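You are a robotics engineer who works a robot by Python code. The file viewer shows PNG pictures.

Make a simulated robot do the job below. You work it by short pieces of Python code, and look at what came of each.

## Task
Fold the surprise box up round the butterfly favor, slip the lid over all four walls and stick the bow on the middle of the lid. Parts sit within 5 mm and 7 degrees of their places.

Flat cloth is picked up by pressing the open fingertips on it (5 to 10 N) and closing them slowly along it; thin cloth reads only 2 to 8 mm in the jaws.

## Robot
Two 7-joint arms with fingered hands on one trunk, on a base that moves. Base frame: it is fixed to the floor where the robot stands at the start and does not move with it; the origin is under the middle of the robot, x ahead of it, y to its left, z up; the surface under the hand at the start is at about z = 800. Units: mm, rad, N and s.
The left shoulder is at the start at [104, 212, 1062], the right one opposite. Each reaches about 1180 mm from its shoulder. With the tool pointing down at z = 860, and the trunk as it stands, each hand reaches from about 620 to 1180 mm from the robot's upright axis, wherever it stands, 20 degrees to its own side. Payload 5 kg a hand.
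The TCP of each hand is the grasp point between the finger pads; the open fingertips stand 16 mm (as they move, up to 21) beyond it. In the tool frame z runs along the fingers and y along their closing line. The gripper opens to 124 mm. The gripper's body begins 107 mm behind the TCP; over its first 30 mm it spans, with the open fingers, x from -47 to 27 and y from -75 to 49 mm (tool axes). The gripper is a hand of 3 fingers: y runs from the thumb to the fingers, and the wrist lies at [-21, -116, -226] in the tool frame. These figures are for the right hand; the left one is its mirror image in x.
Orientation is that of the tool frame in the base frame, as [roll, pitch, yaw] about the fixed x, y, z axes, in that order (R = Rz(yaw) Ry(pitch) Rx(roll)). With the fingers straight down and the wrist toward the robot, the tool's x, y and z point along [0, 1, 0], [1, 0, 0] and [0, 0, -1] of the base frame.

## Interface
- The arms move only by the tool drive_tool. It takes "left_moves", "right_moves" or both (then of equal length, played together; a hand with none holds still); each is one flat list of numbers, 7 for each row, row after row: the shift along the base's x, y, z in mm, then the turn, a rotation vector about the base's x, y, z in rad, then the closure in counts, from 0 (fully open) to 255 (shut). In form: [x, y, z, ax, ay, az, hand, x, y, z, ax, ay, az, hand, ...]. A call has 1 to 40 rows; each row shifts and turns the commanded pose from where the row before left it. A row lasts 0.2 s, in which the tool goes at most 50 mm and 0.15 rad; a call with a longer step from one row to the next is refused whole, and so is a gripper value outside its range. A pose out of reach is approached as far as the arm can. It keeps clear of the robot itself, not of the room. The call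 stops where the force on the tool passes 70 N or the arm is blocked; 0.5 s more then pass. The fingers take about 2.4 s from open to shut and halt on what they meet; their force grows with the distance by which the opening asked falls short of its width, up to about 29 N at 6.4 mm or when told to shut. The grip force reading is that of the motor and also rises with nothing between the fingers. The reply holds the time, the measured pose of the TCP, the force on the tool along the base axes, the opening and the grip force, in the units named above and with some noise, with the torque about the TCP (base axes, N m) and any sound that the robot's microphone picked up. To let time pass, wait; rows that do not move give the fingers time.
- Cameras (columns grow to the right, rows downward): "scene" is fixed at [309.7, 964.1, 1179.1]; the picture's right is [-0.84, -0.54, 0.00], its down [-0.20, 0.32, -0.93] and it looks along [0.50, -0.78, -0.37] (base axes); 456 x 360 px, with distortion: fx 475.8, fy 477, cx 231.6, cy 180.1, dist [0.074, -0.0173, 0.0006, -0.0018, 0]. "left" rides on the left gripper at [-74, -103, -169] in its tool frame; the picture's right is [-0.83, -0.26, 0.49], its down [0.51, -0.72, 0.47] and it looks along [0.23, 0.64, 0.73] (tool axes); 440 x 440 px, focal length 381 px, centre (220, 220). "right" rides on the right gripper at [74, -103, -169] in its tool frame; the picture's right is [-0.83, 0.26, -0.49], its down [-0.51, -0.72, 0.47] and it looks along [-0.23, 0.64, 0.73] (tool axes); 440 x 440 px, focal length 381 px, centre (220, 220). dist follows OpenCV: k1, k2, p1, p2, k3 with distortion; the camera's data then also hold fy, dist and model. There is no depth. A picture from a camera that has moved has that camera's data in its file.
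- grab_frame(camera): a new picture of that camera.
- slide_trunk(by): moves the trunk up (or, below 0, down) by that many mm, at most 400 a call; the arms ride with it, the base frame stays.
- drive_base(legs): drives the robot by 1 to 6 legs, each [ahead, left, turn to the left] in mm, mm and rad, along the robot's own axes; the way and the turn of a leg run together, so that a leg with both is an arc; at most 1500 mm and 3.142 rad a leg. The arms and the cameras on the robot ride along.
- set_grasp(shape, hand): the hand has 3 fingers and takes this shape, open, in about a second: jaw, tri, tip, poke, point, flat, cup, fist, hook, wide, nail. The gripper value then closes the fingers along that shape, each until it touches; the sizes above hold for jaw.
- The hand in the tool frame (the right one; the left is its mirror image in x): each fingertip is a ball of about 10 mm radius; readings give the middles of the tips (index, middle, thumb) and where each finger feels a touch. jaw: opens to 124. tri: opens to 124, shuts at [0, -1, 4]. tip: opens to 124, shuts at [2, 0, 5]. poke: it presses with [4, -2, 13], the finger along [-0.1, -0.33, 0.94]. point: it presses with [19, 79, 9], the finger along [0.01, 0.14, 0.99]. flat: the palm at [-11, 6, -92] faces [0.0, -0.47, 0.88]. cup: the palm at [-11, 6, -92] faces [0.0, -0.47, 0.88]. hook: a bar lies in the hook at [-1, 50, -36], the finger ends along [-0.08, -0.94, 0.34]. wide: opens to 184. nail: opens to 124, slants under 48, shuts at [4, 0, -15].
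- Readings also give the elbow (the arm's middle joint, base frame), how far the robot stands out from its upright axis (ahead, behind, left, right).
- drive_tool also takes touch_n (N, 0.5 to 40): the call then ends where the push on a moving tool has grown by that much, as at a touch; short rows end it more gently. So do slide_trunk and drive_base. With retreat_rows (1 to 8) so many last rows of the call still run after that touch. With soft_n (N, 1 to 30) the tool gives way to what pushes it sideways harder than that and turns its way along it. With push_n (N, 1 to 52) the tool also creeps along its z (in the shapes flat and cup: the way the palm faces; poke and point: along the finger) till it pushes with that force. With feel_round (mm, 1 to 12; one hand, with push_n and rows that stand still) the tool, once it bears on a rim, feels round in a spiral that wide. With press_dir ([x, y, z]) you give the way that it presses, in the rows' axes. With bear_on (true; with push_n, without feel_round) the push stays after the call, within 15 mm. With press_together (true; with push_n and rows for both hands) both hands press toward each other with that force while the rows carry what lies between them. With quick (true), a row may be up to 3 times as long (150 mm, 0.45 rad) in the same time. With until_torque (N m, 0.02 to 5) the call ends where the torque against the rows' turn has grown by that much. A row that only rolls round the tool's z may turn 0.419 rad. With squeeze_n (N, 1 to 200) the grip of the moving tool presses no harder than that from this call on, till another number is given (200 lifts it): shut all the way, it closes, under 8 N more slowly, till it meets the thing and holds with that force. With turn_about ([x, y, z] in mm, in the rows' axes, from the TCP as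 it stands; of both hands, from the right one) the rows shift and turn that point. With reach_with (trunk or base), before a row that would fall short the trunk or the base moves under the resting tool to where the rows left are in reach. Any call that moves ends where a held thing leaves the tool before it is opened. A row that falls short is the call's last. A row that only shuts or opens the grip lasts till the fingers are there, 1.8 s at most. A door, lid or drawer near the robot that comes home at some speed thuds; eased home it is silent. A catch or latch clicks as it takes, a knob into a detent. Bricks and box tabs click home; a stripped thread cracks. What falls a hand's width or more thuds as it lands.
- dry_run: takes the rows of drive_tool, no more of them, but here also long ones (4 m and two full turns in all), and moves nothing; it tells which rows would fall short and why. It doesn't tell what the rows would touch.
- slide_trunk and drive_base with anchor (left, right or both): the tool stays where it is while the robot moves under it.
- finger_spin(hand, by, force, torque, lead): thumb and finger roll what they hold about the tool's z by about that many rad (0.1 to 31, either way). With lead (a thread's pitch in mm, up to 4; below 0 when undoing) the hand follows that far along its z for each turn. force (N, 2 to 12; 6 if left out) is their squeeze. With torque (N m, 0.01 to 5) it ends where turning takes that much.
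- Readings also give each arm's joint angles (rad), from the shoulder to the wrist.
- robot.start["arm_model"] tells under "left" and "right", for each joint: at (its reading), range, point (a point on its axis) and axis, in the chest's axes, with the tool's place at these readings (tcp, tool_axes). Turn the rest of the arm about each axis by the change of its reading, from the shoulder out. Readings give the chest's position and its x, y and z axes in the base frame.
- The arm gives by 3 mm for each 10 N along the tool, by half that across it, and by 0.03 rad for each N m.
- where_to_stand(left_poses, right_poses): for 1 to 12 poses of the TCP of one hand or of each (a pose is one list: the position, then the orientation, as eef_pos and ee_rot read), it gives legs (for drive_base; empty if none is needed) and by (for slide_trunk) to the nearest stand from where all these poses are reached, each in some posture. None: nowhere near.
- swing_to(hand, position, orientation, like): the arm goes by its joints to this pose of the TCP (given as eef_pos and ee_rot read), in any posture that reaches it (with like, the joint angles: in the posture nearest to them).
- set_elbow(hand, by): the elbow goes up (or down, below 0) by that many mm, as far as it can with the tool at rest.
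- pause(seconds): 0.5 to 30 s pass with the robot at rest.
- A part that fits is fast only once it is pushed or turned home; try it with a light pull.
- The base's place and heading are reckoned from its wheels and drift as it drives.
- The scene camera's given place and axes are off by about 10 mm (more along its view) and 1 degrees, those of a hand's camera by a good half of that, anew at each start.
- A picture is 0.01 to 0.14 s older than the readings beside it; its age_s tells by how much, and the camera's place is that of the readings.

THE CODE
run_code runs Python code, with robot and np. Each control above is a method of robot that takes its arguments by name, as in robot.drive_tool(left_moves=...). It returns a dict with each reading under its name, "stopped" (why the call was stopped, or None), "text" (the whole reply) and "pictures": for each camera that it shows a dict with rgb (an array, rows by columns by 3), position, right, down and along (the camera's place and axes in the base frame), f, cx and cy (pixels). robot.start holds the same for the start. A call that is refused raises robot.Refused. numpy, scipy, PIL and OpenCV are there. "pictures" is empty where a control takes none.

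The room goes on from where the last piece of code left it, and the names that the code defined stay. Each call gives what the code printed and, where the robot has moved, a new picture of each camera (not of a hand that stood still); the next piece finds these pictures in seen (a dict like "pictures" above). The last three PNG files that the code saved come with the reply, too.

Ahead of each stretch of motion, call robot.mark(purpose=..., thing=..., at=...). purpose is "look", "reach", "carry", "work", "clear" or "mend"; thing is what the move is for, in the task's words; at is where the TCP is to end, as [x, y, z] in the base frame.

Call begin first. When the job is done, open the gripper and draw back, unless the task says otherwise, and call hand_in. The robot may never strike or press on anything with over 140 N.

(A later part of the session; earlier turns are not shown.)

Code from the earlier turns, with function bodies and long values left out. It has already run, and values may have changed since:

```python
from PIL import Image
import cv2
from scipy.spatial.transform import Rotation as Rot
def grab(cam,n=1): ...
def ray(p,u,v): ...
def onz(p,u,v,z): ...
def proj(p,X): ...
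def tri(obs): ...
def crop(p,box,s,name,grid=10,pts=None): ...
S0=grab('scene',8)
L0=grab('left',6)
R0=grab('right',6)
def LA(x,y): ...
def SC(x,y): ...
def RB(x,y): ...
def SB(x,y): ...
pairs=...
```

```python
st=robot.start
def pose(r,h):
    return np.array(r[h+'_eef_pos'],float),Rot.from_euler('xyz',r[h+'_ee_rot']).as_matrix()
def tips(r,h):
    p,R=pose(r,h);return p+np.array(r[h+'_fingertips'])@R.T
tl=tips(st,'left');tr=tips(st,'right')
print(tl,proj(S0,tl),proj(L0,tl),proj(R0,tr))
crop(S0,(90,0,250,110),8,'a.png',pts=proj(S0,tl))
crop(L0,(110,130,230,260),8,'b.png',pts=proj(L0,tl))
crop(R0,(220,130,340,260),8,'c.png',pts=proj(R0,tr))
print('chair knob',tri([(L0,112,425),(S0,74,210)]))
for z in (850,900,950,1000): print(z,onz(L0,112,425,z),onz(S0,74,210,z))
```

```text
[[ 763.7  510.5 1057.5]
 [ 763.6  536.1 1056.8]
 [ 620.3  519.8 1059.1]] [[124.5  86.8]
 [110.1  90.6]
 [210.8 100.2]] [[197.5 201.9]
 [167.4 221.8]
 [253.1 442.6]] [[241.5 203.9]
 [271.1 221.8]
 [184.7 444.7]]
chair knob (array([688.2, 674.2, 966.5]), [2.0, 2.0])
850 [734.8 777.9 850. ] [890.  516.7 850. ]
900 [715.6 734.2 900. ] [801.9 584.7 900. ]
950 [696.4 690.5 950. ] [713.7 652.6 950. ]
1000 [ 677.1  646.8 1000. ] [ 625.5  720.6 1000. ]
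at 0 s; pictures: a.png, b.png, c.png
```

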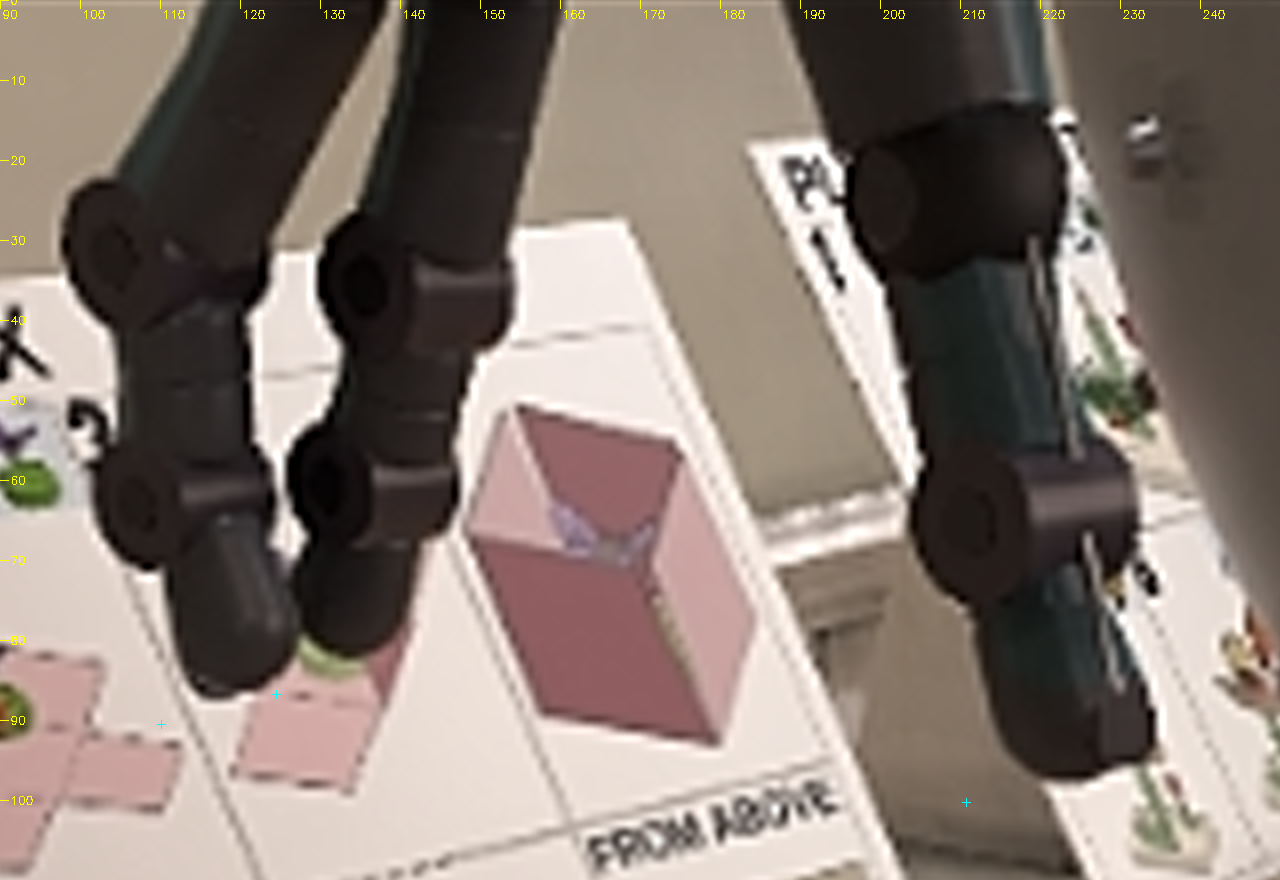

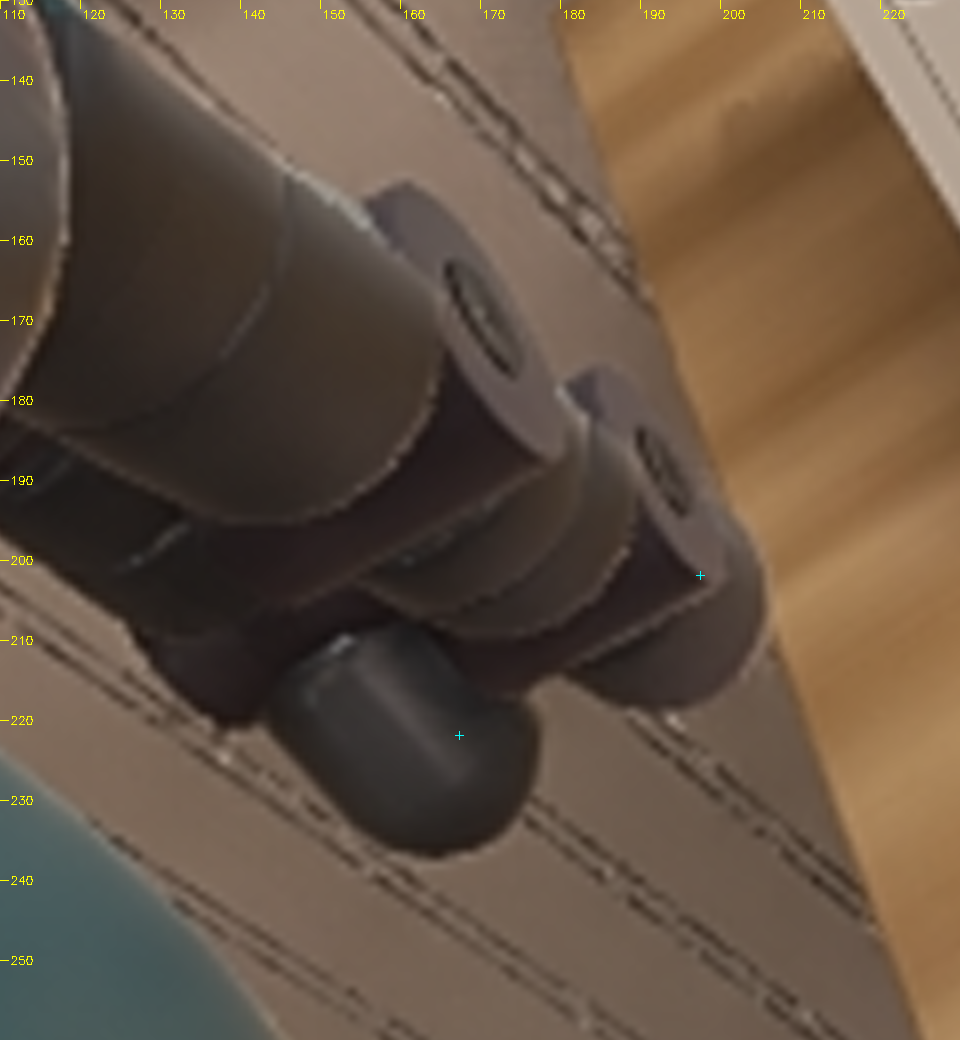

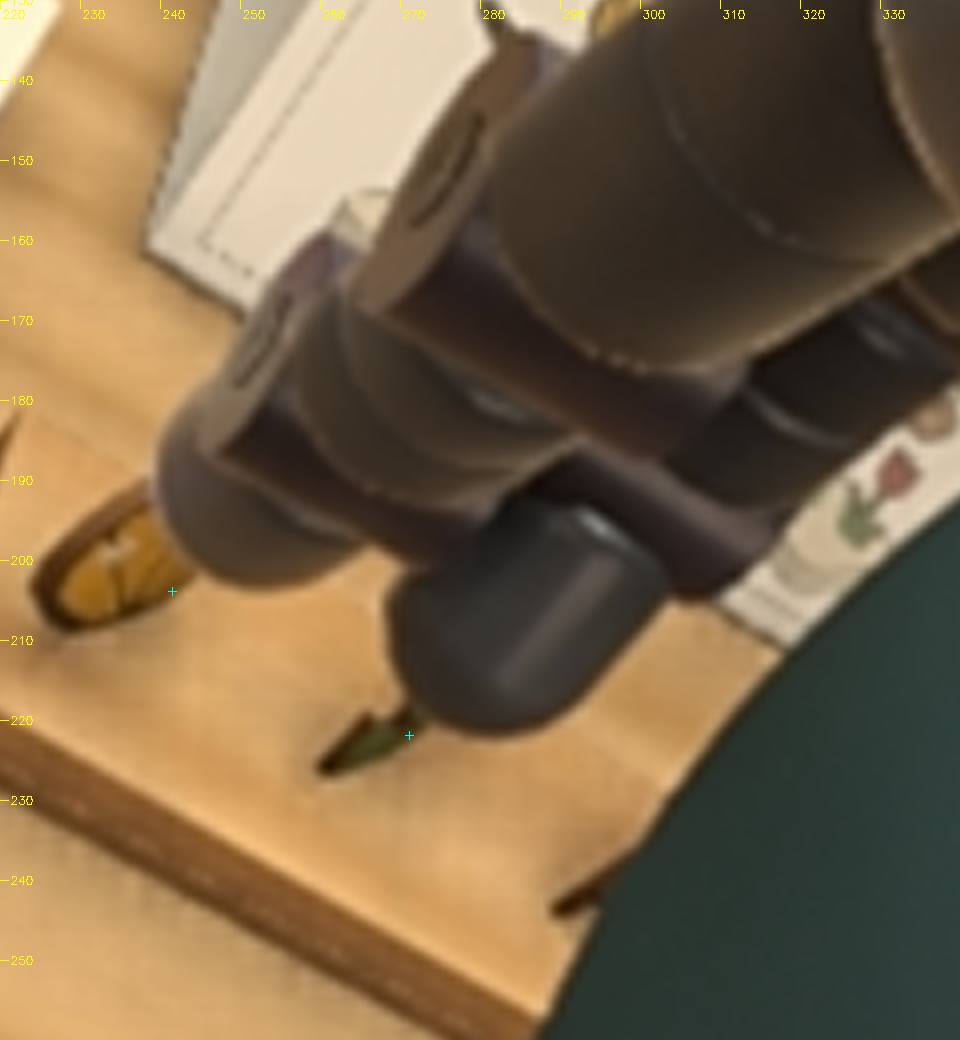

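```python
from scipy.optimize import least_squares
CAL={'scene':np.zeros(6),'left':np.zeros(6),'right':np.zeros(6)}
S0['cam']='scene';L0['cam']='left';R0['cam']='right'
def cal(p,d=None):
    if d is None: d=CAL[p['cam']]
    Rm=np.stack([p['right'],p['down'],p['along']],1)
    U,_,Vt=np.linalg.svd(Rm);Rm=U@Vt
    q=dict(p);q['position']=np.array(p['position'])+Rm@d[:3]
    Rn=Rm@Rot.from_rotvec(d[3:]).as_matrix()
    q['right'],q['down'],q['along']=Rn.T
    return q
OBS=[]   # (pic,name,u,v,sigma)
KNOWN=[] # (pic,X,u,v,sigma)
ZC={}    # name -> height above table
def add(p,name,uv,s=0.6): OBS.append((p,name,uv[0],uv[1],s))
pairs1={
'teal':(LA(1021,334),SC(656,182)),'purple':(LA(389,357),SC(137,314)),'blue':(LA(331,980),SC(323,604)),'orange':(LA(1052,1063),SC(901,427)),
'ring':(LA(678,664),SC(508,371)),'in_teal_orange':(LA(1045,675),SC(776,296)),'in_blue_orange':(LA(660,1025),SC(630,514)),
'in_blue_purple':(LA(358,650),SC(217,448)),'teal_far':(LA(1015,56),SC(560,88)),'blue_near':(LA(293,1336),SC(430,777))}
for k,(a,b) in pairs1.items():
    s=0.4 if k in('teal','purple','blue','orange','ring') else 0.9
    add(L0,k,a,s);add(S0,k,b,s);ZC[k]=1.5
for k,(a,b) in pairs.items():
    add(R0,k,a,0.7);add(S0,k,b,0.7)
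for k in('lid_nearleft_b','lid_nearright_b','blk_left_b','sheetR'): ZC[k]=0
# sheet points seen by left+scene and right+scene
def SA(x,y): return (x/6,20+y/6)
def LC(x,y): return (130+x/4.5,y/4.5)
add(L0,'sh_x1',LC(676,340));add(S0,'sh_x1',SA(482,626))
add(L0,'sh_x2',LC(1018,134));add(S0,'sh_x2',SA(746,560))
add(L0,'sh_b1',LC(871,735));add(S0,'sh_b1',SA(657,1027))
add(L0,'sh_b2',LC(1199,569));add(S0,'sh_b2',SA(905,927))
add(L0,'sh_c1',LC(283,339));add(S0,'sh_c1',SA(89,511))
add(L0,'sh_c2',LC(579,199));add(S0,'sh_c2',SA(400,489))
add(R0,'sh_a1',(305/3,146/3),0.8);add(S0,'sh_a1',SA(1186,526),0.8)
add(R0,'sh_a2',(204/3,323/3),0.8);add(S0,'sh_a2',SA(1280,750),0.8)
add(R0,'sh_a3',(21/3,193/3),0.8);add(S0,'sh_a3',SA(1117,808),0.8)
for p,X,uv in [(S0,tl[0],(134,74.8)),(S0,tl[1],(118.7,79.5)),(S0,tl[2],(223.3,88.3)),(L0,tl[0],(192.5,205)),(L0,tl[1],(164,223.5)),(R0,tr[0],(253,190)),(R0,tr[1],(281.7,208.3))]:
    KNOWN.append((p,X,uv[0],uv[1],1.5))
ZT=[800.,30.]
def BA(verbose=True):
    global PT,ZTAB
    names=sorted({o[1] for o in OBS});idx={n:i for i,n in enumerate(names)}
    X0=[]
    for n in names:
        ob=[(cal(o[0]),o[2],o[3]) for o in OBS if o[1]==n]
        X0.append(tri(ob)[0] if len(ob)>1 else onz(*ob[0],ZT[0]))
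    pics=[]
    for o in OBS+KNOWN:
        if not any(o[0] is q for q in pics): pics.append(o[0])
    pid=lambda p:[i for i,q in enumerate(pics) if q is p][0]
    oi=[pid(o[0]) for o in OBS];ki=[pid(o[0]) for o in KNOWN]
    npic=len(pics)
    x0=np.concatenate([CAL['scene'],CAL['left'],CAL['right'],[ZT[0]],np.zeros(6*npic),np.ravel(X0)])
    off=19+6*npic
    def res(x):
        C={'scene':x[:6],'left':x[6:12],'right':x[12:18]};X=x[off:].reshape(-1,3);J=x[19:off].reshape(-1,6)
        cp=[cal(p,C[p['cam']]+J[i]) for i,p in enumerate(pics)]
        r=[]
        for o,i in zip(OBS,oi): r+=list((proj(cp[i],X[idx[o[1]]])[0]-o[2:4])/o[4])
        for o,i in zip(KNOWN,ki): r+=list((proj(cp[i],o[1])[0]-o[2:4])/o[4])
        for n,h in ZC.items():
            if n in idx: r.append((X[idx[n],2]-x[18]-h)/0.7)
        r+=list(x[:6]/[10,10,15,.017,.017,.017])+list(x[6:12]/[6,6,8,.01,.01,.01])+list(x[12:18]/[6,6,8,.01,.01,.01])
        r.append((x[18]-ZT[0])/ZT[1])
        for i,p in enumerate(pics): r+=list(J[i]/([.01]*3+[1e-5]*3 if p['cam']=='scene' else [.4]*3+[.0012]*3))
        return np.array(r)
    s=least_squares(res,x0,x_scale='jac',loss='soft_l1',f_scale=2)
    x=s.x;CAL['scene']=x[:6];CAL['left']=x[6:12];CAL['right']=x[12:18];ZTAB=x[18]
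    PT={n:x[off:].reshape(-1,3)[i] for n,i in idx.items()}
    cov=np.linalg.inv(s.jac.T@s.jac);sd=np.sqrt(np.diag(cov))
    if verbose:
        for k in CAL: print(k,CAL[k][:3],np.degrees(CAL[k][3:]))
        print('table',round(ZTAB,1),round(sd[18],1),'rms',np.sqrt(np.mean(s.fun**2)))
        for n,i in idx.items(): print(n,PT[n],sd[off+3*i:off+3*i+3])
        r=s.fun
        for j,o in enumerate(OBS+KNOWN):
            if np.hypot(*r[2*j:2*j+2])>2.5: print('big',o[0]['cam'],o[1],r[2*j:2*j+2]*o[4])
BA()
```

```text
scene [-12.1  -1.1  16. ] [-1.2 -0.3 -0. ]
left [ 4.8 -1.8  3.5] [-0.  -0.6 -0.1]
right [-6.6  6.8  2.6] [-0.5 -0.1  0.3]
table 802.1 3.0 rms 0.3054247889083295
blk_far [840.7  39.5 828.7] [3.6 2.6 3.1]
blk_left [785.4  80.6 829.3] [3.3 2.7 2.9]
blk_left_b [784.7  79.9 802.2] [3.3 2.8 3. ]
blue [719.9 581.4 803.7] [2.2 1.7 3. ]
blue_near [668.7 609.5 803.7] [2.3 2.  3. ]
bow [785.9  25.  843. ] [3.3 2.3 3.1]
in_blue_orange [690.  527.7 803.7] [2.2 1.6 3. ]
in_blue_purple [774.7 553.3 803.7] [2.6 1.8 3.1]
in_teal_orange [715.5 442.9 803.6] [2.2 1.6 3.1]
lid_c [1019.6  -42.9  827.1] [5.4 3.4 3.7]
lid_farright [1063.2  -95.9  826.5] [6.3 3.9 3.9]
lid_nearleft [978.7  10.1 825.8] [4.7 3.  3.4]
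lid_nearleft_b [979.4  10.  802.1] [4.6 3.1 3.1]
lid_nearright [969.7 -86.5 825.7] [5.1 3.3 3.8]
lid_nearright_b [968.5 -85.9 802.1] [4.8 3.3 3.1]
orange [662.2 472.8 803.7] [2.  1.4 3. ]
purple [828.5 523.6 803.7] [2.9 1.6 3.1]
ring [744.7 498.1 803.3] [2.3 1.4 3. ]
sh_a1 [964.1 109.1 899.1] [4.1 2.8 2.7]
sh_a2 [920.3 114.1 821. ] [4.  3.  3.2]
sh_a3 [928.2 203.1 822.3] [4.  3.3 3.1]
sh_b1 [945.2 409.8 812.8] [4.6 2.2 3.8]
sh_b2 [934.6 309.9 813. ] [5.1 3.1 4.2]
sh_c1 [1049.2  493.9  974.5] [4.8 2.  2.2]
sh_c2 [1033.   405.3  965.1] [5.1 2.2 2.4]
sh_x1 [1009.5  401.8  926.1] [5.  2.2 2.7]
sh_x2 [998.7 303.1 926. ] [5.7 3.2 3.1]
sheetR [911.3 102.6 802.3] [3.9 3.  3. ]
teal [770.9 415.1 803.5] [2.5 1.5 3.1]
teal_far [821.6 387.4 803.5] [3.1 1.9 3.1]
at 0 s; pictures: none, as the robot has not moved
```

```python
ZT=[800.,2.]
BA(False);print(ZTAB)
def ortho(p,z,xr,yr,s):
    # picture up = +x, picture left = +y
    H=int((xr[1]-xr[0])*s);W=int((yr[1]-yr[0])*s)
    xs=xr[1]-np.arange(H)/s;ys=yr[1]-np.arange(W)/s
    G=np.stack(np.meshgrid(xs,ys,indexing='ij'),-1).reshape(-1,2)
    q=cal(p);X=np.c_[G,np.full(len(G),z)];uv=proj(q,X)
    uv[(X-q['position'])@q['along']<10]=-10
    uv=uv.reshape(H,W,2).astype(np.float32)
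    return cv2.remap(p['rgb'],uv[...,0],uv[...,1],cv2.INTER_CUBIC)
def ogrid(im,xr,yr,s,g=50,pts=None):
    im=np.ascontiguousarray(im)
    for x in range(int(np.ceil(xr[0]/g)*g),int(xr[1])+1,g):
        Y=int(round((xr[1]-x)*s));cv2.putText(im,str(x),(2,Y-2),cv2.FONT_HERSHEY_SIMPLEX,0.4,(255,255,0),1)
        for y in range(int(np.ceil(yr[0]/g)*g),int(yr[1])+1,g):
            X=int(round((yr[1]-y)*s));cv2.drawMarker(im,(X,Y),(0,255,255),cv2.MARKER_CROSS,5,1)
    for y in range(int(np.ceil(yr[0]/g)*g),int(yr[1])+1,g):
        X=int(round((yr[1]-y)*s));cv2.putText(im,str(y),(X+2,12),cv2.FONT_HERSHEY_SIMPLEX,0.4,(255,255,0),1)
    if pts is not None:
        for p in pts: cv2.drawMarker(im,(int(round((yr[1]-p[1])*s)),int(round((xr[1]-p[0])*s))),(255,0,0),cv2.MARKER_TILTED_CROSS,7,1)
    return im
xr=(520,1220);yr=(-400,750);s=1.2
a=ortho(S0,801,xr,yr,s);b=ortho(L0,801,xr,yr,s);c=ortho(R0,801,xr,yr,s)
m=np.where(b.sum(2,keepdims=True)>0,b,np.where(c.sum(2,keepdims=True)>0,c,a))
Image.fromarray(ogrid(m,xr,yr,s)).save('a.png');Image.fromarray(ogrid(a,xr,yr,s)).save('b.png')
Sc=cal(S0);Rc=cal(R0);Lc=cal(L0)
f=onz(Sc,*SB(531,668),801);print('favor base centre',f, onz(Sc,*SB(531,716),801),onz(Sc,*SB(405,668),801),onz(Sc,*SB(657,668),801))
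for z in (810,815,820,850,855,860,865,870): print(z,proj(Sc,[f[0],f[1],z]),proj(Rc,[f[0],f[1],z]))
print('wing far tip',tri([(Sc,*SB(425,378)),(Rc,*RB(65,132))]))
print('wing near tip',tri([(Sc,*SB(598,400)),(Rc,*RB(85,295))]))
print('chair',tri([(Lc,112,425),(Sc,74,210)]))
print('corner',onz(Sc,*SC(795,840),801),onz(Sc,*SC(1259,380),801),onz(Rc,0,1080/3,801),onz(Rc,535/3,1295/3,801),onz(Lc,*LA(0,180),801),onz(Lc,*LA(416,1345),801))
```

```text
800.6578636704302
favor base centre [816.8 153.1 801. ] [802.7 176.2 801. ] [839.4 167.6 801. ] [794.1 138.7 801. ]
810 [[243.1 162.8]] [[-11.7 143.4]]
815 [[243.1 160.6]] [[-11.5 140.7]]
820 [[243.2 158.4]] [[-11.3 138. ]]
850 [[243.3 144.9]] [[-10.1 120.5]]
855 [[243.3 142.7]] [[ -9.9 117.4]]
860 [[243.3 140.4]] [[ -9.7 114.3]]
865 [[243.3 138.1]] [[ -9.5 111.1]]
870 [[243.3 135.8]] [[ -9.3 107.8]]
wing far tip (array([846.1, 149.2, 859.4]), [0.1, 0.1])
wing near tip (array([817.6, 127.5, 854.6]), [1.7, 1.7])
chair (array([694.8, 680.8, 956.8]), [0.1, 0.1])
corner [605.8 587.8 801. ] [609.8 414.7 801. ] [620.6  11.6 801. ] [ 625.  -179.9  801. ] [924.1 594.4 801. ] [660.8 589.5 801. ]
at 0 s; pictures: a.png, b.png
```

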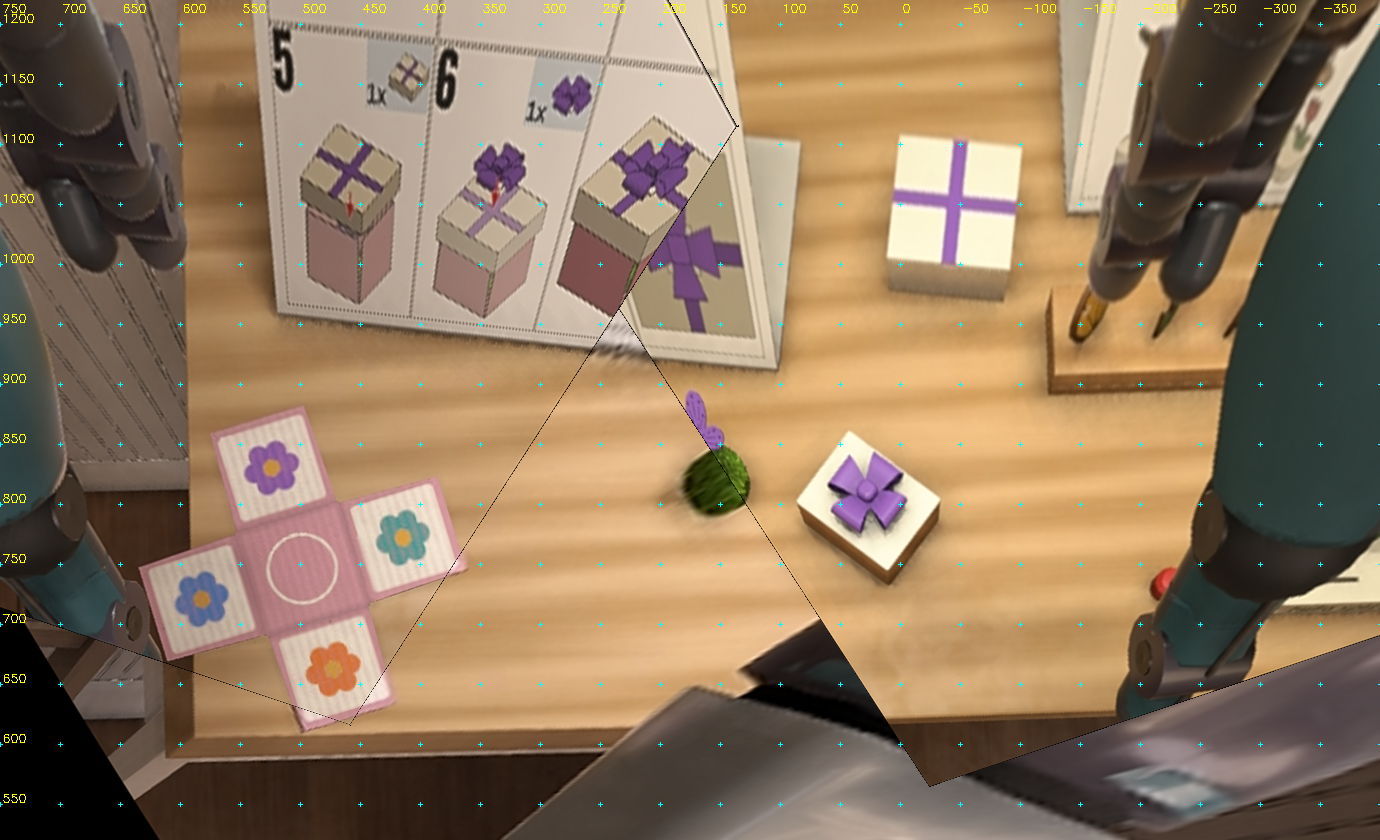

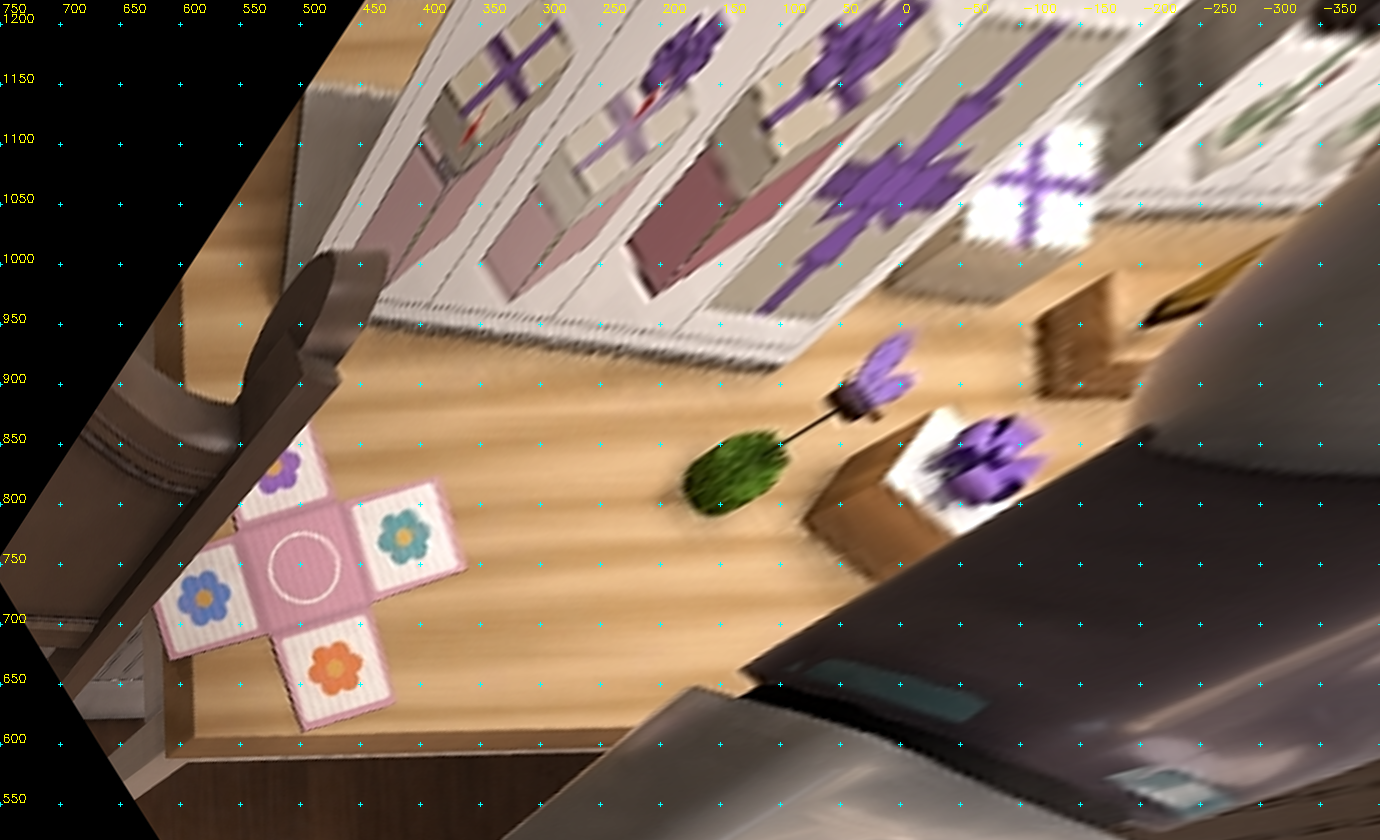

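```python
AM=st['arm_model']
LAST=dict(st)
def chest(r=None):
    r=r or LAST
    return np.array(r['chest position'],float),np.array(r['chest axes'],float).T
def fk(h,q,r=None,full=False):
    m=AM[h];Rr=np.eye(3);t=np.zeros(3);pts=[];axs=[]
    for i in range(7):
        a=np.array(m['axis'][i]);a=a/np.linalg.norm(a);p=np.array(m['point'][i])
        pts.append(Rr@p+t);axs.append(Rr@a)
        Ri=Rot.from_rotvec(a*(q[i]-m['at'][i])).as_matrix()
        t=Rr@(p-Ri@p)+t;Rr=Rr@Ri
    cp,cR=chest(r)
    P=cp+cR@(Rr@np.array(m['tcp'])+t);Rt=cR@Rr@np.array(m['tool_axes']).T
    if full: return P,Rt,cp+np.array(pts)@cR.T,np.array(axs)@cR.T
    return P,Rt
def ik(h,P,Rt,q0,r=None,it=150):
    q=np.array(q0,float);lo,hi=np.array(AM[h]['range']).T
    for k in range(it):
        p,R,pts,axs=fk(h,q,r,True)
        e=np.r_[(P-p)/300,Rot.from_matrix(Rt@R.T).as_rotvec()]
        if np.linalg.norm(e)<2e-4:break
        J=np.vstack([np.cross(axs,p-pts).T/300,axs.T])
        W=np.ones(7)
        for rep in range(3):
            Jw=J*W;dq=W*(Jw.T@np.linalg.solve(Jw@Jw.T+1e-3*np.eye(6),e))
            bad=((q+dq<lo+.02)&(dq<0))|((q+dq>hi-.02)&(dq>0))
            if not bad.any():break
            W[bad]=0
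        dq*=min(1,0.2/max(1e-9,np.abs(dq).max()));q=np.clip(q+dq,lo+.01,hi-.01)
    return q,np.linalg.norm(e[:3])*300,np.linalg.norm(e[3:])
np.set_printoptions(precision=2,suppress=True)
for h in('left','right'):
    o=fk(h,st[h+'_joint angles'],full=True);print(h,o[0],o[1],o[2],sep='\n')
Rdown=np.array([[0,1,0],[1,0,0],[0,0,-1.]]).T
def Rz(d): return Rot.from_euler('z',d,degrees=True).as_matrix()
def ori(yaw,pitch=0,roll=0):
    # yaw: heading of tool y (deg); pitch>0: fingers point ahead along that heading; roll>0: fingers point to the left of it
    return Rz(yaw)@Rot.from_euler('x',roll,degrees=True).as_matrix()@Rot.from_euler('y',-pitch,degrees=True).as_matrix()@Rdown
for h,P in(('right',[817,153,815]),('right',[744,498,815]),('left',[817,153,815]),('left',[744,498,815]),('right',[1020,-43,815]),('left',[1020,-43,815])):
    print(h,P)
    for yaw in range(-180,181,30):
        q=st[h+'_joint angles']
        for f in np.linspace(0.2,1,5): q,e1,e2=ik(h,np.array(P,float),ori(yaw*f),q)
        print('  ',yaw,q,round(e1,1),round(e2,2),fk(h,q,full=True)[2][3].round())
```

```text
left
[ 692.18  520.48 1060.93]
[[-0.  1. -0.]
 [ 1.  0. -0.]
 [-0. -0. -1.]]
[[ 104.69  127.9  1061.36]
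 [ 104.69  211.7  1061.36]
 [ 165.2   332.25 1012.36]
 [ 329.64  613.06  925.48]
 [ 422.65  610.07 1037.78]
 [ 576.53  541.87 1286.48]
 [ 609.63  541.86 1242.52]]
right
[ 650.96  -84.88 1061.79]
[[-0.  1. -0.]
 [ 1.  0. -0.]
 [-0. -0. -1.]]
[[ 104.69 -128.   1061.36]
 [ 104.69 -211.7  1061.36]
 [ 219.06 -297.69 1050.19]
 [ 504.84 -475.91 1045.08]
 [ 537.81 -361.27 1128.97]
 [ 535.28 -106.2  1287.32]
 [ 568.4  -106.17 1243.38]]
right [817, 153, 815]
   -180 [ 2.33 -0.23 -2.1   0.52  2.14 -1.98  2.84] 49.3 0.94 [ 563.  -72. 1094.]
   -150 [ 2.32 -0.29 -2.11  0.49  2.02 -1.98  2.95] 54.8 0.36 [ 555.  -48. 1086.]
   -120 [ 2.43 -0.31 -2.22  0.69  2.13 -1.94  2.93] 0.0 0.0 [ 547.  -40. 1132.]
   -90 [ 2.35 -0.15 -1.85  1.    1.54 -1.97  2.65] 0.0 0.0 [ 570. -106. 1110.]
   -60 [ 2.24 -0.01 -1.64  1.28  1.12 -1.94  2.26] 0.0 0.0 [ 583. -170. 1067.]
   -30 [ 1.95  0.08 -1.26  1.49  0.59 -1.94  1.64] 0.0 0.0 [ 569. -217.  940.]
   0 [ 1.94  0.21 -1.26  1.61  0.67 -1.63  1.23] 0.0 0.0 [ 564. -277.  940.]
   30 [ 1.93  0.3  -1.23  1.62  0.87 -1.33  0.71] 0.0 0.0 [ 556. -319.  938.]
   60 [ 1.93  0.31 -1.19  1.51  1.23 -1.18  0.06] 0.0 0.0 [ 554. -327.  939.]
   90 [ 1.94  0.24 -1.14  1.3   1.57 -1.29 -0.62] 0.0 0.0 [ 562. -295.  942.]
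   120 [ 1.98  0.11 -1.12  1.03  1.75 -1.57 -1.21] 0.0 0.0 [ 573. -232.  960.]
   150 [ 2.05 -0.06 -1.17  0.73  1.79 -1.88 -1.75] 0.0 0.0 [ 576. -152.  995.]
   180 [ 2.27 -0.24 -1.87  0.44  2.28 -1.99 -2.42] 0.0 0.0 [ 562.  -66. 1070.]
right [744, 498, 815]
   -180 [ 1.96  0.64 -1.22  1.43  1.72 -2.    2.02] 637.5 2.0 [ 497. -471.  967.]
   -150 [ 1.74  0.64 -0.9   1.79  1.21 -2.    1.85] 624.2 1.76 [ 470. -476.  896.]
   -120 [ 1.88  0.64 -1.13  1.98  1.07 -2.    2.  ] 591.1 1.27 [ 489. -472.  941.]
   -90 [ 1.85  0.64 -1.14  2.16  0.88 -2.    1.95] 576.2 0.91 [ 485. -472.  928.]
   -60 [ 1.85  0.64 -1.06  2.26  0.91 -2.    1.91] 562.0 0.55 [ 485. -473.  931.]
   -30 [ 2.29  0.24 -1.37  1.75  1.09 -1.47  1.62] 318.2 0.59 [ 576. -293. 1100.]
   0 [ 2.3   0.05 -1.47  1.62  1.04 -1.39  1.59] 204.9 0.28 [ 583. -199. 1100.]
   30 [ 2.15 -0.37 -1.52  1.02  0.96 -1.19  0.95] 0.0 0.0 [ 537.   -5. 1032.]
   60 [ 2.13 -0.32 -1.48  0.97  1.26 -1.    0.28] 0.0 0.0 [ 545.  -26. 1023.]
   90 [ 2.14 -0.34 -1.46  0.79  1.71 -1.01 -0.5 ] 13.5 0.03 [ 542.  -17. 1027.]
   120 [ 2.1  -0.34 -1.4   0.79  1.8  -1.18 -1.02] 38.5 0.14 [ 541.  -17. 1015.]
   150 [ 2.07 -0.34 -1.31  0.84  1.8  -1.42 -1.46] 79.4 0.22 [ 540.  -18. 1002.]
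   180 [ 2.24 -0.36 -1.75  0.74  2.27 -1.25 -2.06] 58.6 0.51 [ 540.  -10. 1064.]
left [817, 153, 815]
   -180 [ 2.31  0.4  -1.8   1.05  2.13 -1.96 -2.45] 0.0 0.0 [ 559.  364. 1091.]
   -150 [ 2.02  0.47 -1.21  1.09  1.91 -1.97 -1.88] 0.0 0.0 [540. 399. 985.]
   -120 [ 1.73  0.43 -0.63  1.25  1.56 -1.97 -1.37] 0.0 0.0 [509. 390. 875.]
   -90 [ 1.62  0.5  -0.55  1.45  1.44 -1.73 -0.9 ] 0.0 0.0 [474. 425. 842.]
   -60 [ 1.52  0.56 -0.51  1.66  1.2  -1.55 -0.39] 0.0 0.0 [443. 450. 818.]
   -30 [ 1.47  0.56 -0.52  1.82  0.86 -1.55  0.16] 0.0 0.0 [428. 451. 800.]
   0 [ 1.47  0.51 -0.57  1.89  0.52 -1.73  0.65] 0.0 0.0 [437. 427. 790.]
   30 [ 1.6   0.51 -0.77  1.86  0.4  -1.96  1.19] 0.0 0.0 [468. 422. 829.]
   60 [ 2.13  0.59 -1.49  1.73  0.93 -1.96  2.05] 0.0 0.0 [ 521.  448. 1024.]
   90 [ 2.36  0.47 -1.82  1.53  1.37 -1.95  2.58] 0.0 0.0 [ 545.  395. 1113.]
   120 [ 2.41  0.37 -1.93  1.32  1.71 -1.97  2.97] 0.0 0.0 [ 557.  355. 1134.]
   150 [ 2.46  0.29 -2.06  1.03  1.92 -2.    2.97] 58.3 0.26 [ 563.  319. 1154.]
   180 [ 2.33  0.17 -2.17  0.6   1.99 -1.97  2.82] 125.0 0.62 [ 581.  265. 1090.]
left [744, 498, 815]
   -180 [ 2.51  0.85 -2.13  1.2   2.04 -1.95 -2.88] 0.0 0.0 [ 434.  552. 1138.]
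   -150 [ 2.28  0.94 -1.73  1.12  2.08 -1.98 -2.37] 0.0 0.0 [ 415.  577. 1074.]
   -120 [ 1.86  0.99 -1.    1.16  1.91 -1.96 -1.82] 0.0 0.0 [382. 594. 978.]
   -90 [ 1.46  0.84 -0.22  1.31  1.55 -1.98 -1.32] 0.0 0.0 [363. 563. 862.]
   -60 [ 1.28  0.89 -0.08  1.51  1.44 -1.72 -0.86] 0.0 0.0 [312. 581. 836.]
   -30 [ 1.13  0.9   0.02  1.71  1.2  -1.55 -0.34] 0.0 0.0 [273. 587. 815.]
   0 [ 1.07  0.88  0.03  1.86  0.86 -1.56  0.2 ] 0.0 0.0 [262. 582. 800.]
   30 [ 1.12  0.83 -0.06  1.93  0.53 -1.75  0.69] 0.0 0.0 [283. 565. 790.]
   60 [ 1.35  0.98 -0.46  1.89  0.53 -1.94  1.34] 0.0 0.0 [308. 602. 869.]
   90 [ 2.05  1.1  -1.39  1.76  0.95 -1.98  2.1 ] 0.0 0.0 [ 350.  622. 1024.]
   120 [ 2.49  0.97 -2.    1.57  1.42 -1.94  2.63] 0.0 0.0 [ 397.  587. 1125.]
   150 [ 2.54  0.82 -2.17  1.18  1.74 -1.98  2.62] 50.1 0.23 [ 440.  543. 1151.]
   180 [ 2.55  0.83 -2.18  1.09  1.86 -2.    2.94] 72.9 0.33 [ 437.  546. 1151.]
right [1020, -43, 815]
   -180 [ 2.47 -0.02 -2.48  0.59  2.42 -1.99  2.72] 142.6 0.75 [ 575. -179. 1151.]
   -150 [ 2.25 -0.15 -1.79  0.38  1.35 -2.    2.52] 61.8 0.58 [ 573. -107. 1068.]
   -120 [ 2.24 -0.14 -1.78  0.39  1.33 -1.94  2.52] 50.8 0.14 [ 573. -108. 1062.]
   -90 [ 2.11 -0.15 -1.06  0.39  0.43 -1.88  1.92] 12.6 0.04 [ 572. -111. 1024.]
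   -60 [ 2.04  0.04 -1.16  0.78  0.5  -1.78  1.6 ] 0.0 0.0 [ 579. -200.  990.]
   -30 [ 2.    0.21 -1.16  1.06  0.58 -1.56  1.23] 0.0 0.0 [ 570. -280.  969.]
   0 [ 1.97  0.32 -1.13  1.14  0.76 -1.3   0.74] 0.0 0.0 [ 559. -329.  959.]
   30 [ 1.96  0.34 -1.07  1.06  1.09 -1.15  0.09] 0.0 0.0 [ 555. -340.  958.]
   60 [ 1.99  0.25 -0.98  0.78  1.42 -1.24 -0.66] 0.0 0.0 [ 568. -301.  974.]
   90 [ 2.13  0.03 -0.88  0.24  1.51 -1.5  -1.42] 9.5 0.03 [ 584. -199. 1039.]
   120 [ 2.   -0.04 -0.19  0.44  0.8  -1.85 -1.81] 47.8 0.13 [ 579. -186.  991.]
   150 [ 2.18  0.07 -1.35  0.36  1.91 -1.69 -1.78] 66.4 0.53 [ 584. -211. 1048.]
   180 [ 2.   -0.04 -0.51  0.59  1.05 -2.   -2.06] 98.2 0.66 [ 577. -177.  985.]
left [1020, -43, 815]
   -180 [ 2.16 -0.07 -1.25  0.48  1.65 -1.92 -2.03] 121.8 0.52 [ 579.  144. 1043.]
   -150 [ 2.12 -0.05 -1.03  0.44  1.56 -1.81 -1.69] 102.5 0.41 [ 580.  155. 1033.]
   -120 [ 1.97 -0.16 -0.04  0.48  0.64 -1.82 -1.75] 55.6 0.16 [571. 135. 979.]
   -90 [ 2.   -0.04 -0.51  0.48  1.1  -1.52 -1.25] 21.3 0.06 [577. 177. 984.]
   -60 [ 1.93  0.04 -0.66  0.71  1.06 -1.32 -0.66] 0.0 0.0 [571. 211. 949.]
   -30 [ 1.84  0.1  -0.72  0.98  0.73 -1.29  0.03] 0.0 0.0 [558. 234. 907.]
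   0 [ 1.83  0.06 -0.77  1.05  0.4  -1.42  0.61] 0.0 0.0 [557. 215. 901.]
   30 [ 1.87 -0.04 -0.79  0.92  0.17 -1.62  1.08] 0.0 0.0 [561. 165. 922.]
   60 [ 2.   -0.22 -0.76  0.53  0.05 -1.75  1.49] 0.0 0.0 [561.  83. 985.]
   90 [ 2.1  -0.32 -0.69  0.24  0.05 -1.84  1.92] 26.8 0.08 [ 552.   39. 1035.]
   120 [ 2.09 -0.3  -0.6   0.29  0.11 -1.9   2.39] 26.3 0.3 [ 555.   50. 1029.]
   150 [ 1.95 -0.22 -0.49  0.53  0.28 -1.96  2.98] 49.3 0.47 [560.  92. 967.]
   180 [ 2.04 -0.3   0.04  0.3  -0.27 -2.    2.73] 72.6 0.72 [ 561.   72. 1014.]
at 0 s; pictures: none, as the robot has not moved
```

```python
def upd(r,show=True):
    global LAST
    LAST=dict(LAST);LAST.update({k:v for k,v in r.items() if k!='pictures'})
    if show: print(r['text'])
    return r
def G(cam,n=4):
    p=grab(cam,n);p['cam']=cam;return p
robot.mark(purpose='reach',thing='surprise box wall',at=[692.5,520.2,1061.4])
upd(robot.set_grasp(shape='nail',hand='left'))
r=upd(robot.drive_tool(left_moves=[0,0,0,0,0,0,170]))
S1=G('scene',8);L1=G('left',4)
tl=tips(LAST,'left')
crop(S1,(110,0,230,100),11,'a.png',pts=proj(cal(S1),tl))
crop(L1,(120,160,340,400),5,'b.png',pts=proj(cal(L1),tl))
```

```text
time_s: 0.9
left_eef_pos: [692.5, 520.1, 1061.4]
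left_ee_rot: [3.141, 0.001, 1.57]
left_wrist_force: [-0.1, -0.6, 0.9]
left_moment: [0.01, 0.0, 0.0]
left_gripper_width: 118.9
left_gripper_force: 0.1
left_shape: nail
left_fingertips: [[-0.3, 67.1, 3.8], [12.9, -4.0, -51.5], [-0.5, -72.2, 2.3]]
left_joint angles: [1.543, 0.997, -0.021, 1.833, 1.066, -1.932, 0.246]
left_elbow: [330.4, 613.2, 925.0]
right_eef_pos: [651.9, -85.4, 1061.5]
right_ee_rot: [-3.141, 0.0, 1.572]
right_wrist_force: [-0.1, -0.2, -0.4]
right_moment: [0.03, 0.03, -0.01]
right_gripper_width: 123.8
right_gripper_force: 0.2
right_shape: jaw
right_fingertips: [[9.0, 70.7, 3.7], [-16.1, 72.6, 5.0], [0.6, -71.8, 1.6]]
right_joint angles: [2.126, 0.642, -0.888, 2.161, 1.154, -2.011, 1.218]
right_elbow: [503.3, -475.5, 1040.8]
trunk travel left (down, up): [-250.0, 313.0]
robot x, y, heading: [-4.3, 3.3, 0.001]
stands out: [772.0, 300.0, 702.0, 569.0]
chest position: [88.8, 0.0, 1073.5]
chest axes: [[0.7946, 0.0, -0.6072], [0.0, 1.0, 0.0], [0.6072, 0.0, 0.7946]]
time_s: 3.2
left_eef_pos: [692.5, 520.1, 1061.3]
left_ee_rot: [3.141, 0.001, 1.57]
left_wrist_force: [0.5, 0.3, -0.7]
left_mean force: [0.13, -0.09, -0.19]
left_moment: [-0.02, 0.01, 0.02]
left_gripper_width: 39.4
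left_gripper_force: 0.1
left_shape: nail
left_fingertips: [[-4.0, 28.7, -13.2], [13.3, -4.3, -56.8], [-2.8, -30.1, -15.8]]
left_joint angles: [1.543, 0.997, -0.021, 1.831, 1.068, -1.932, 0.246]
left_elbow: [330.4, 613.2, 925.0]
right_eef_pos: [651.9, -85.5, 1061.5]
right_ee_rot: [-3.141, 0.0, 1.572]
right_wrist_force: [-0.2, -0.3, 0.4]
right_mean force: [-0.06, 0.03, 0.09]
right_moment: [-0.01, -0.04, 0.01]
right_gripper_width: 123.8
right_gripper_force: 0.0
right_shape: jaw
right_fingertips: [[9.0, 70.7, 3.7], [-16.1, 72.6, 5.0], [0.6, -71.8, 1.6]]
right_joint angles: [2.126, 0.642, -0.888, 2.161, 1.154, -2.011, 1.218]
right_elbow: [503.3, -475.5, 1040.8]
left joints allow a turn about the tool's z of: [1.745, -0.873]
trunk travel left (down, up): [-250.0, 313.0]
robot x, y, heading: [-4.3, 3.3, 0.001]
stands out: [772.0, 300.0, 702.0, 569.0]
chest position: [88.8, 0.0, 1073.5]
chest axes: [[0.7946, 0.0, -0.6072], [0.0, 1.0, 0.0], [0.6072, 0.0, 0.7946]]
at 3 s; pictures: scene, left, a.png, b.png
```

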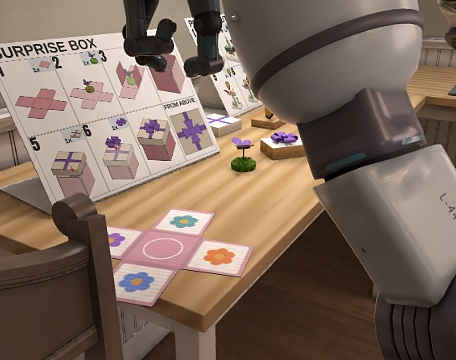

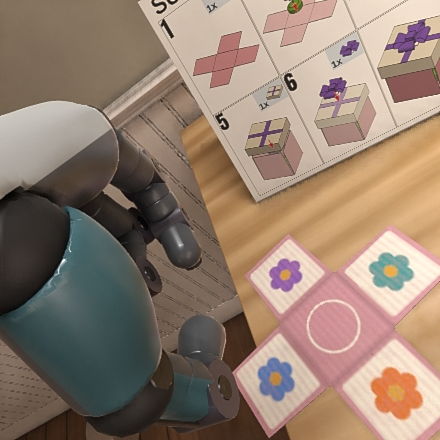

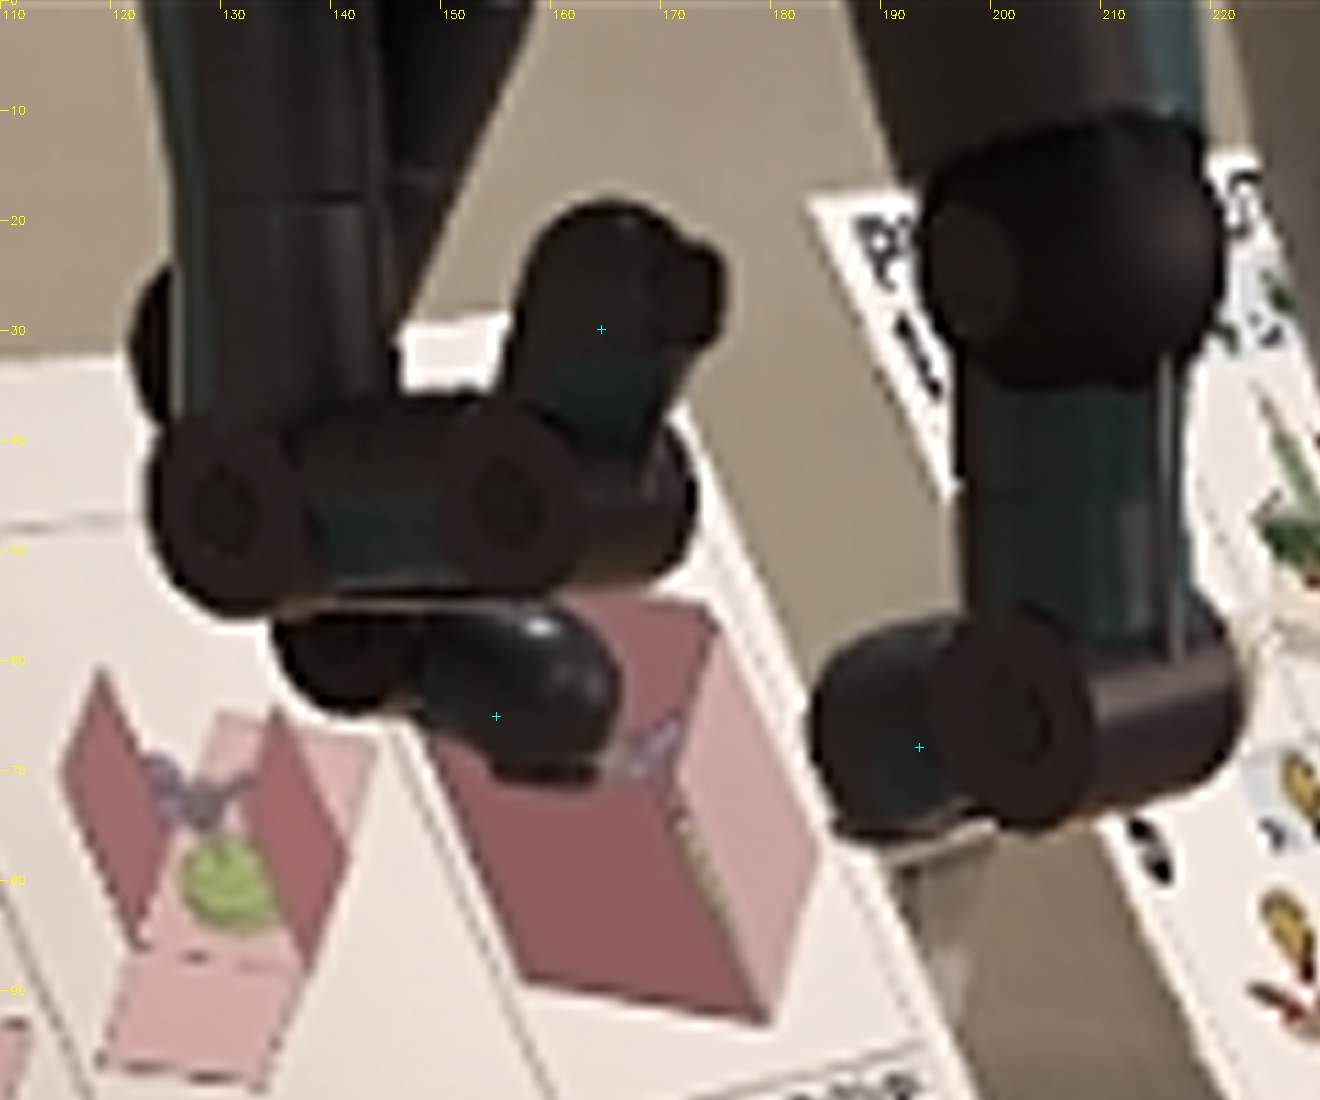

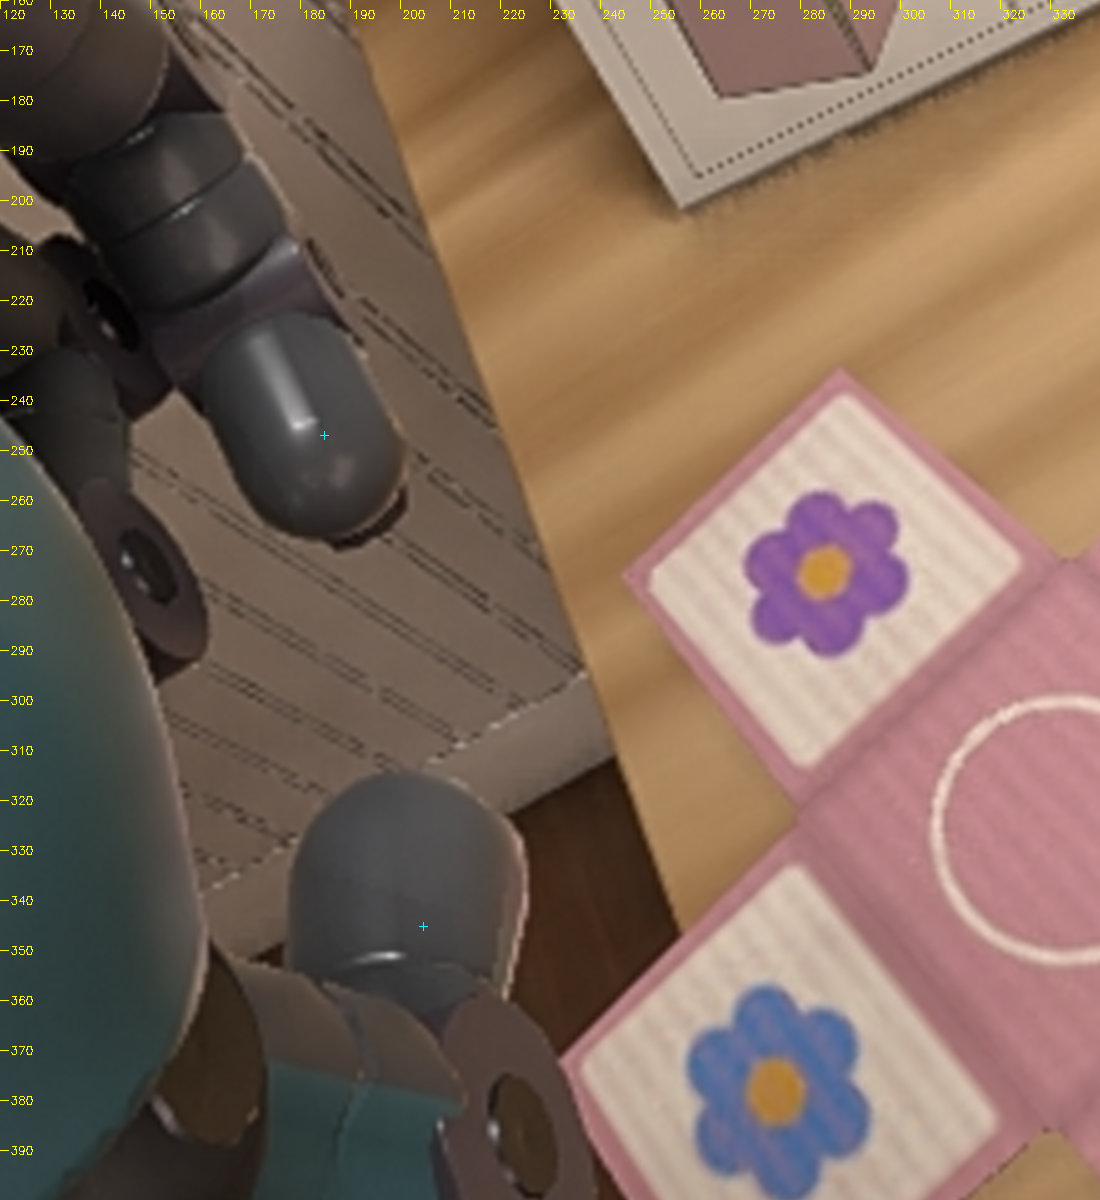

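```python
S1=G('scene',24);L1=G('left',8)
def gam(p,g=0.45):
    return (255*(p['rgb']/255.)**g).astype(np.uint8)
crop(gam(S1),(135,12,215,85),15,'a.png',pts=proj(cal(S1),tl))
crop(gam(L1,0.6),(150,215,240,370),8,'b.png',pts=proj(cal(L1),tl))
crop(gam(S0),(200,55,245,105),20,'c.png',5)
```

```text
at 3 s; pictures: a.png, b.png, c.png
```

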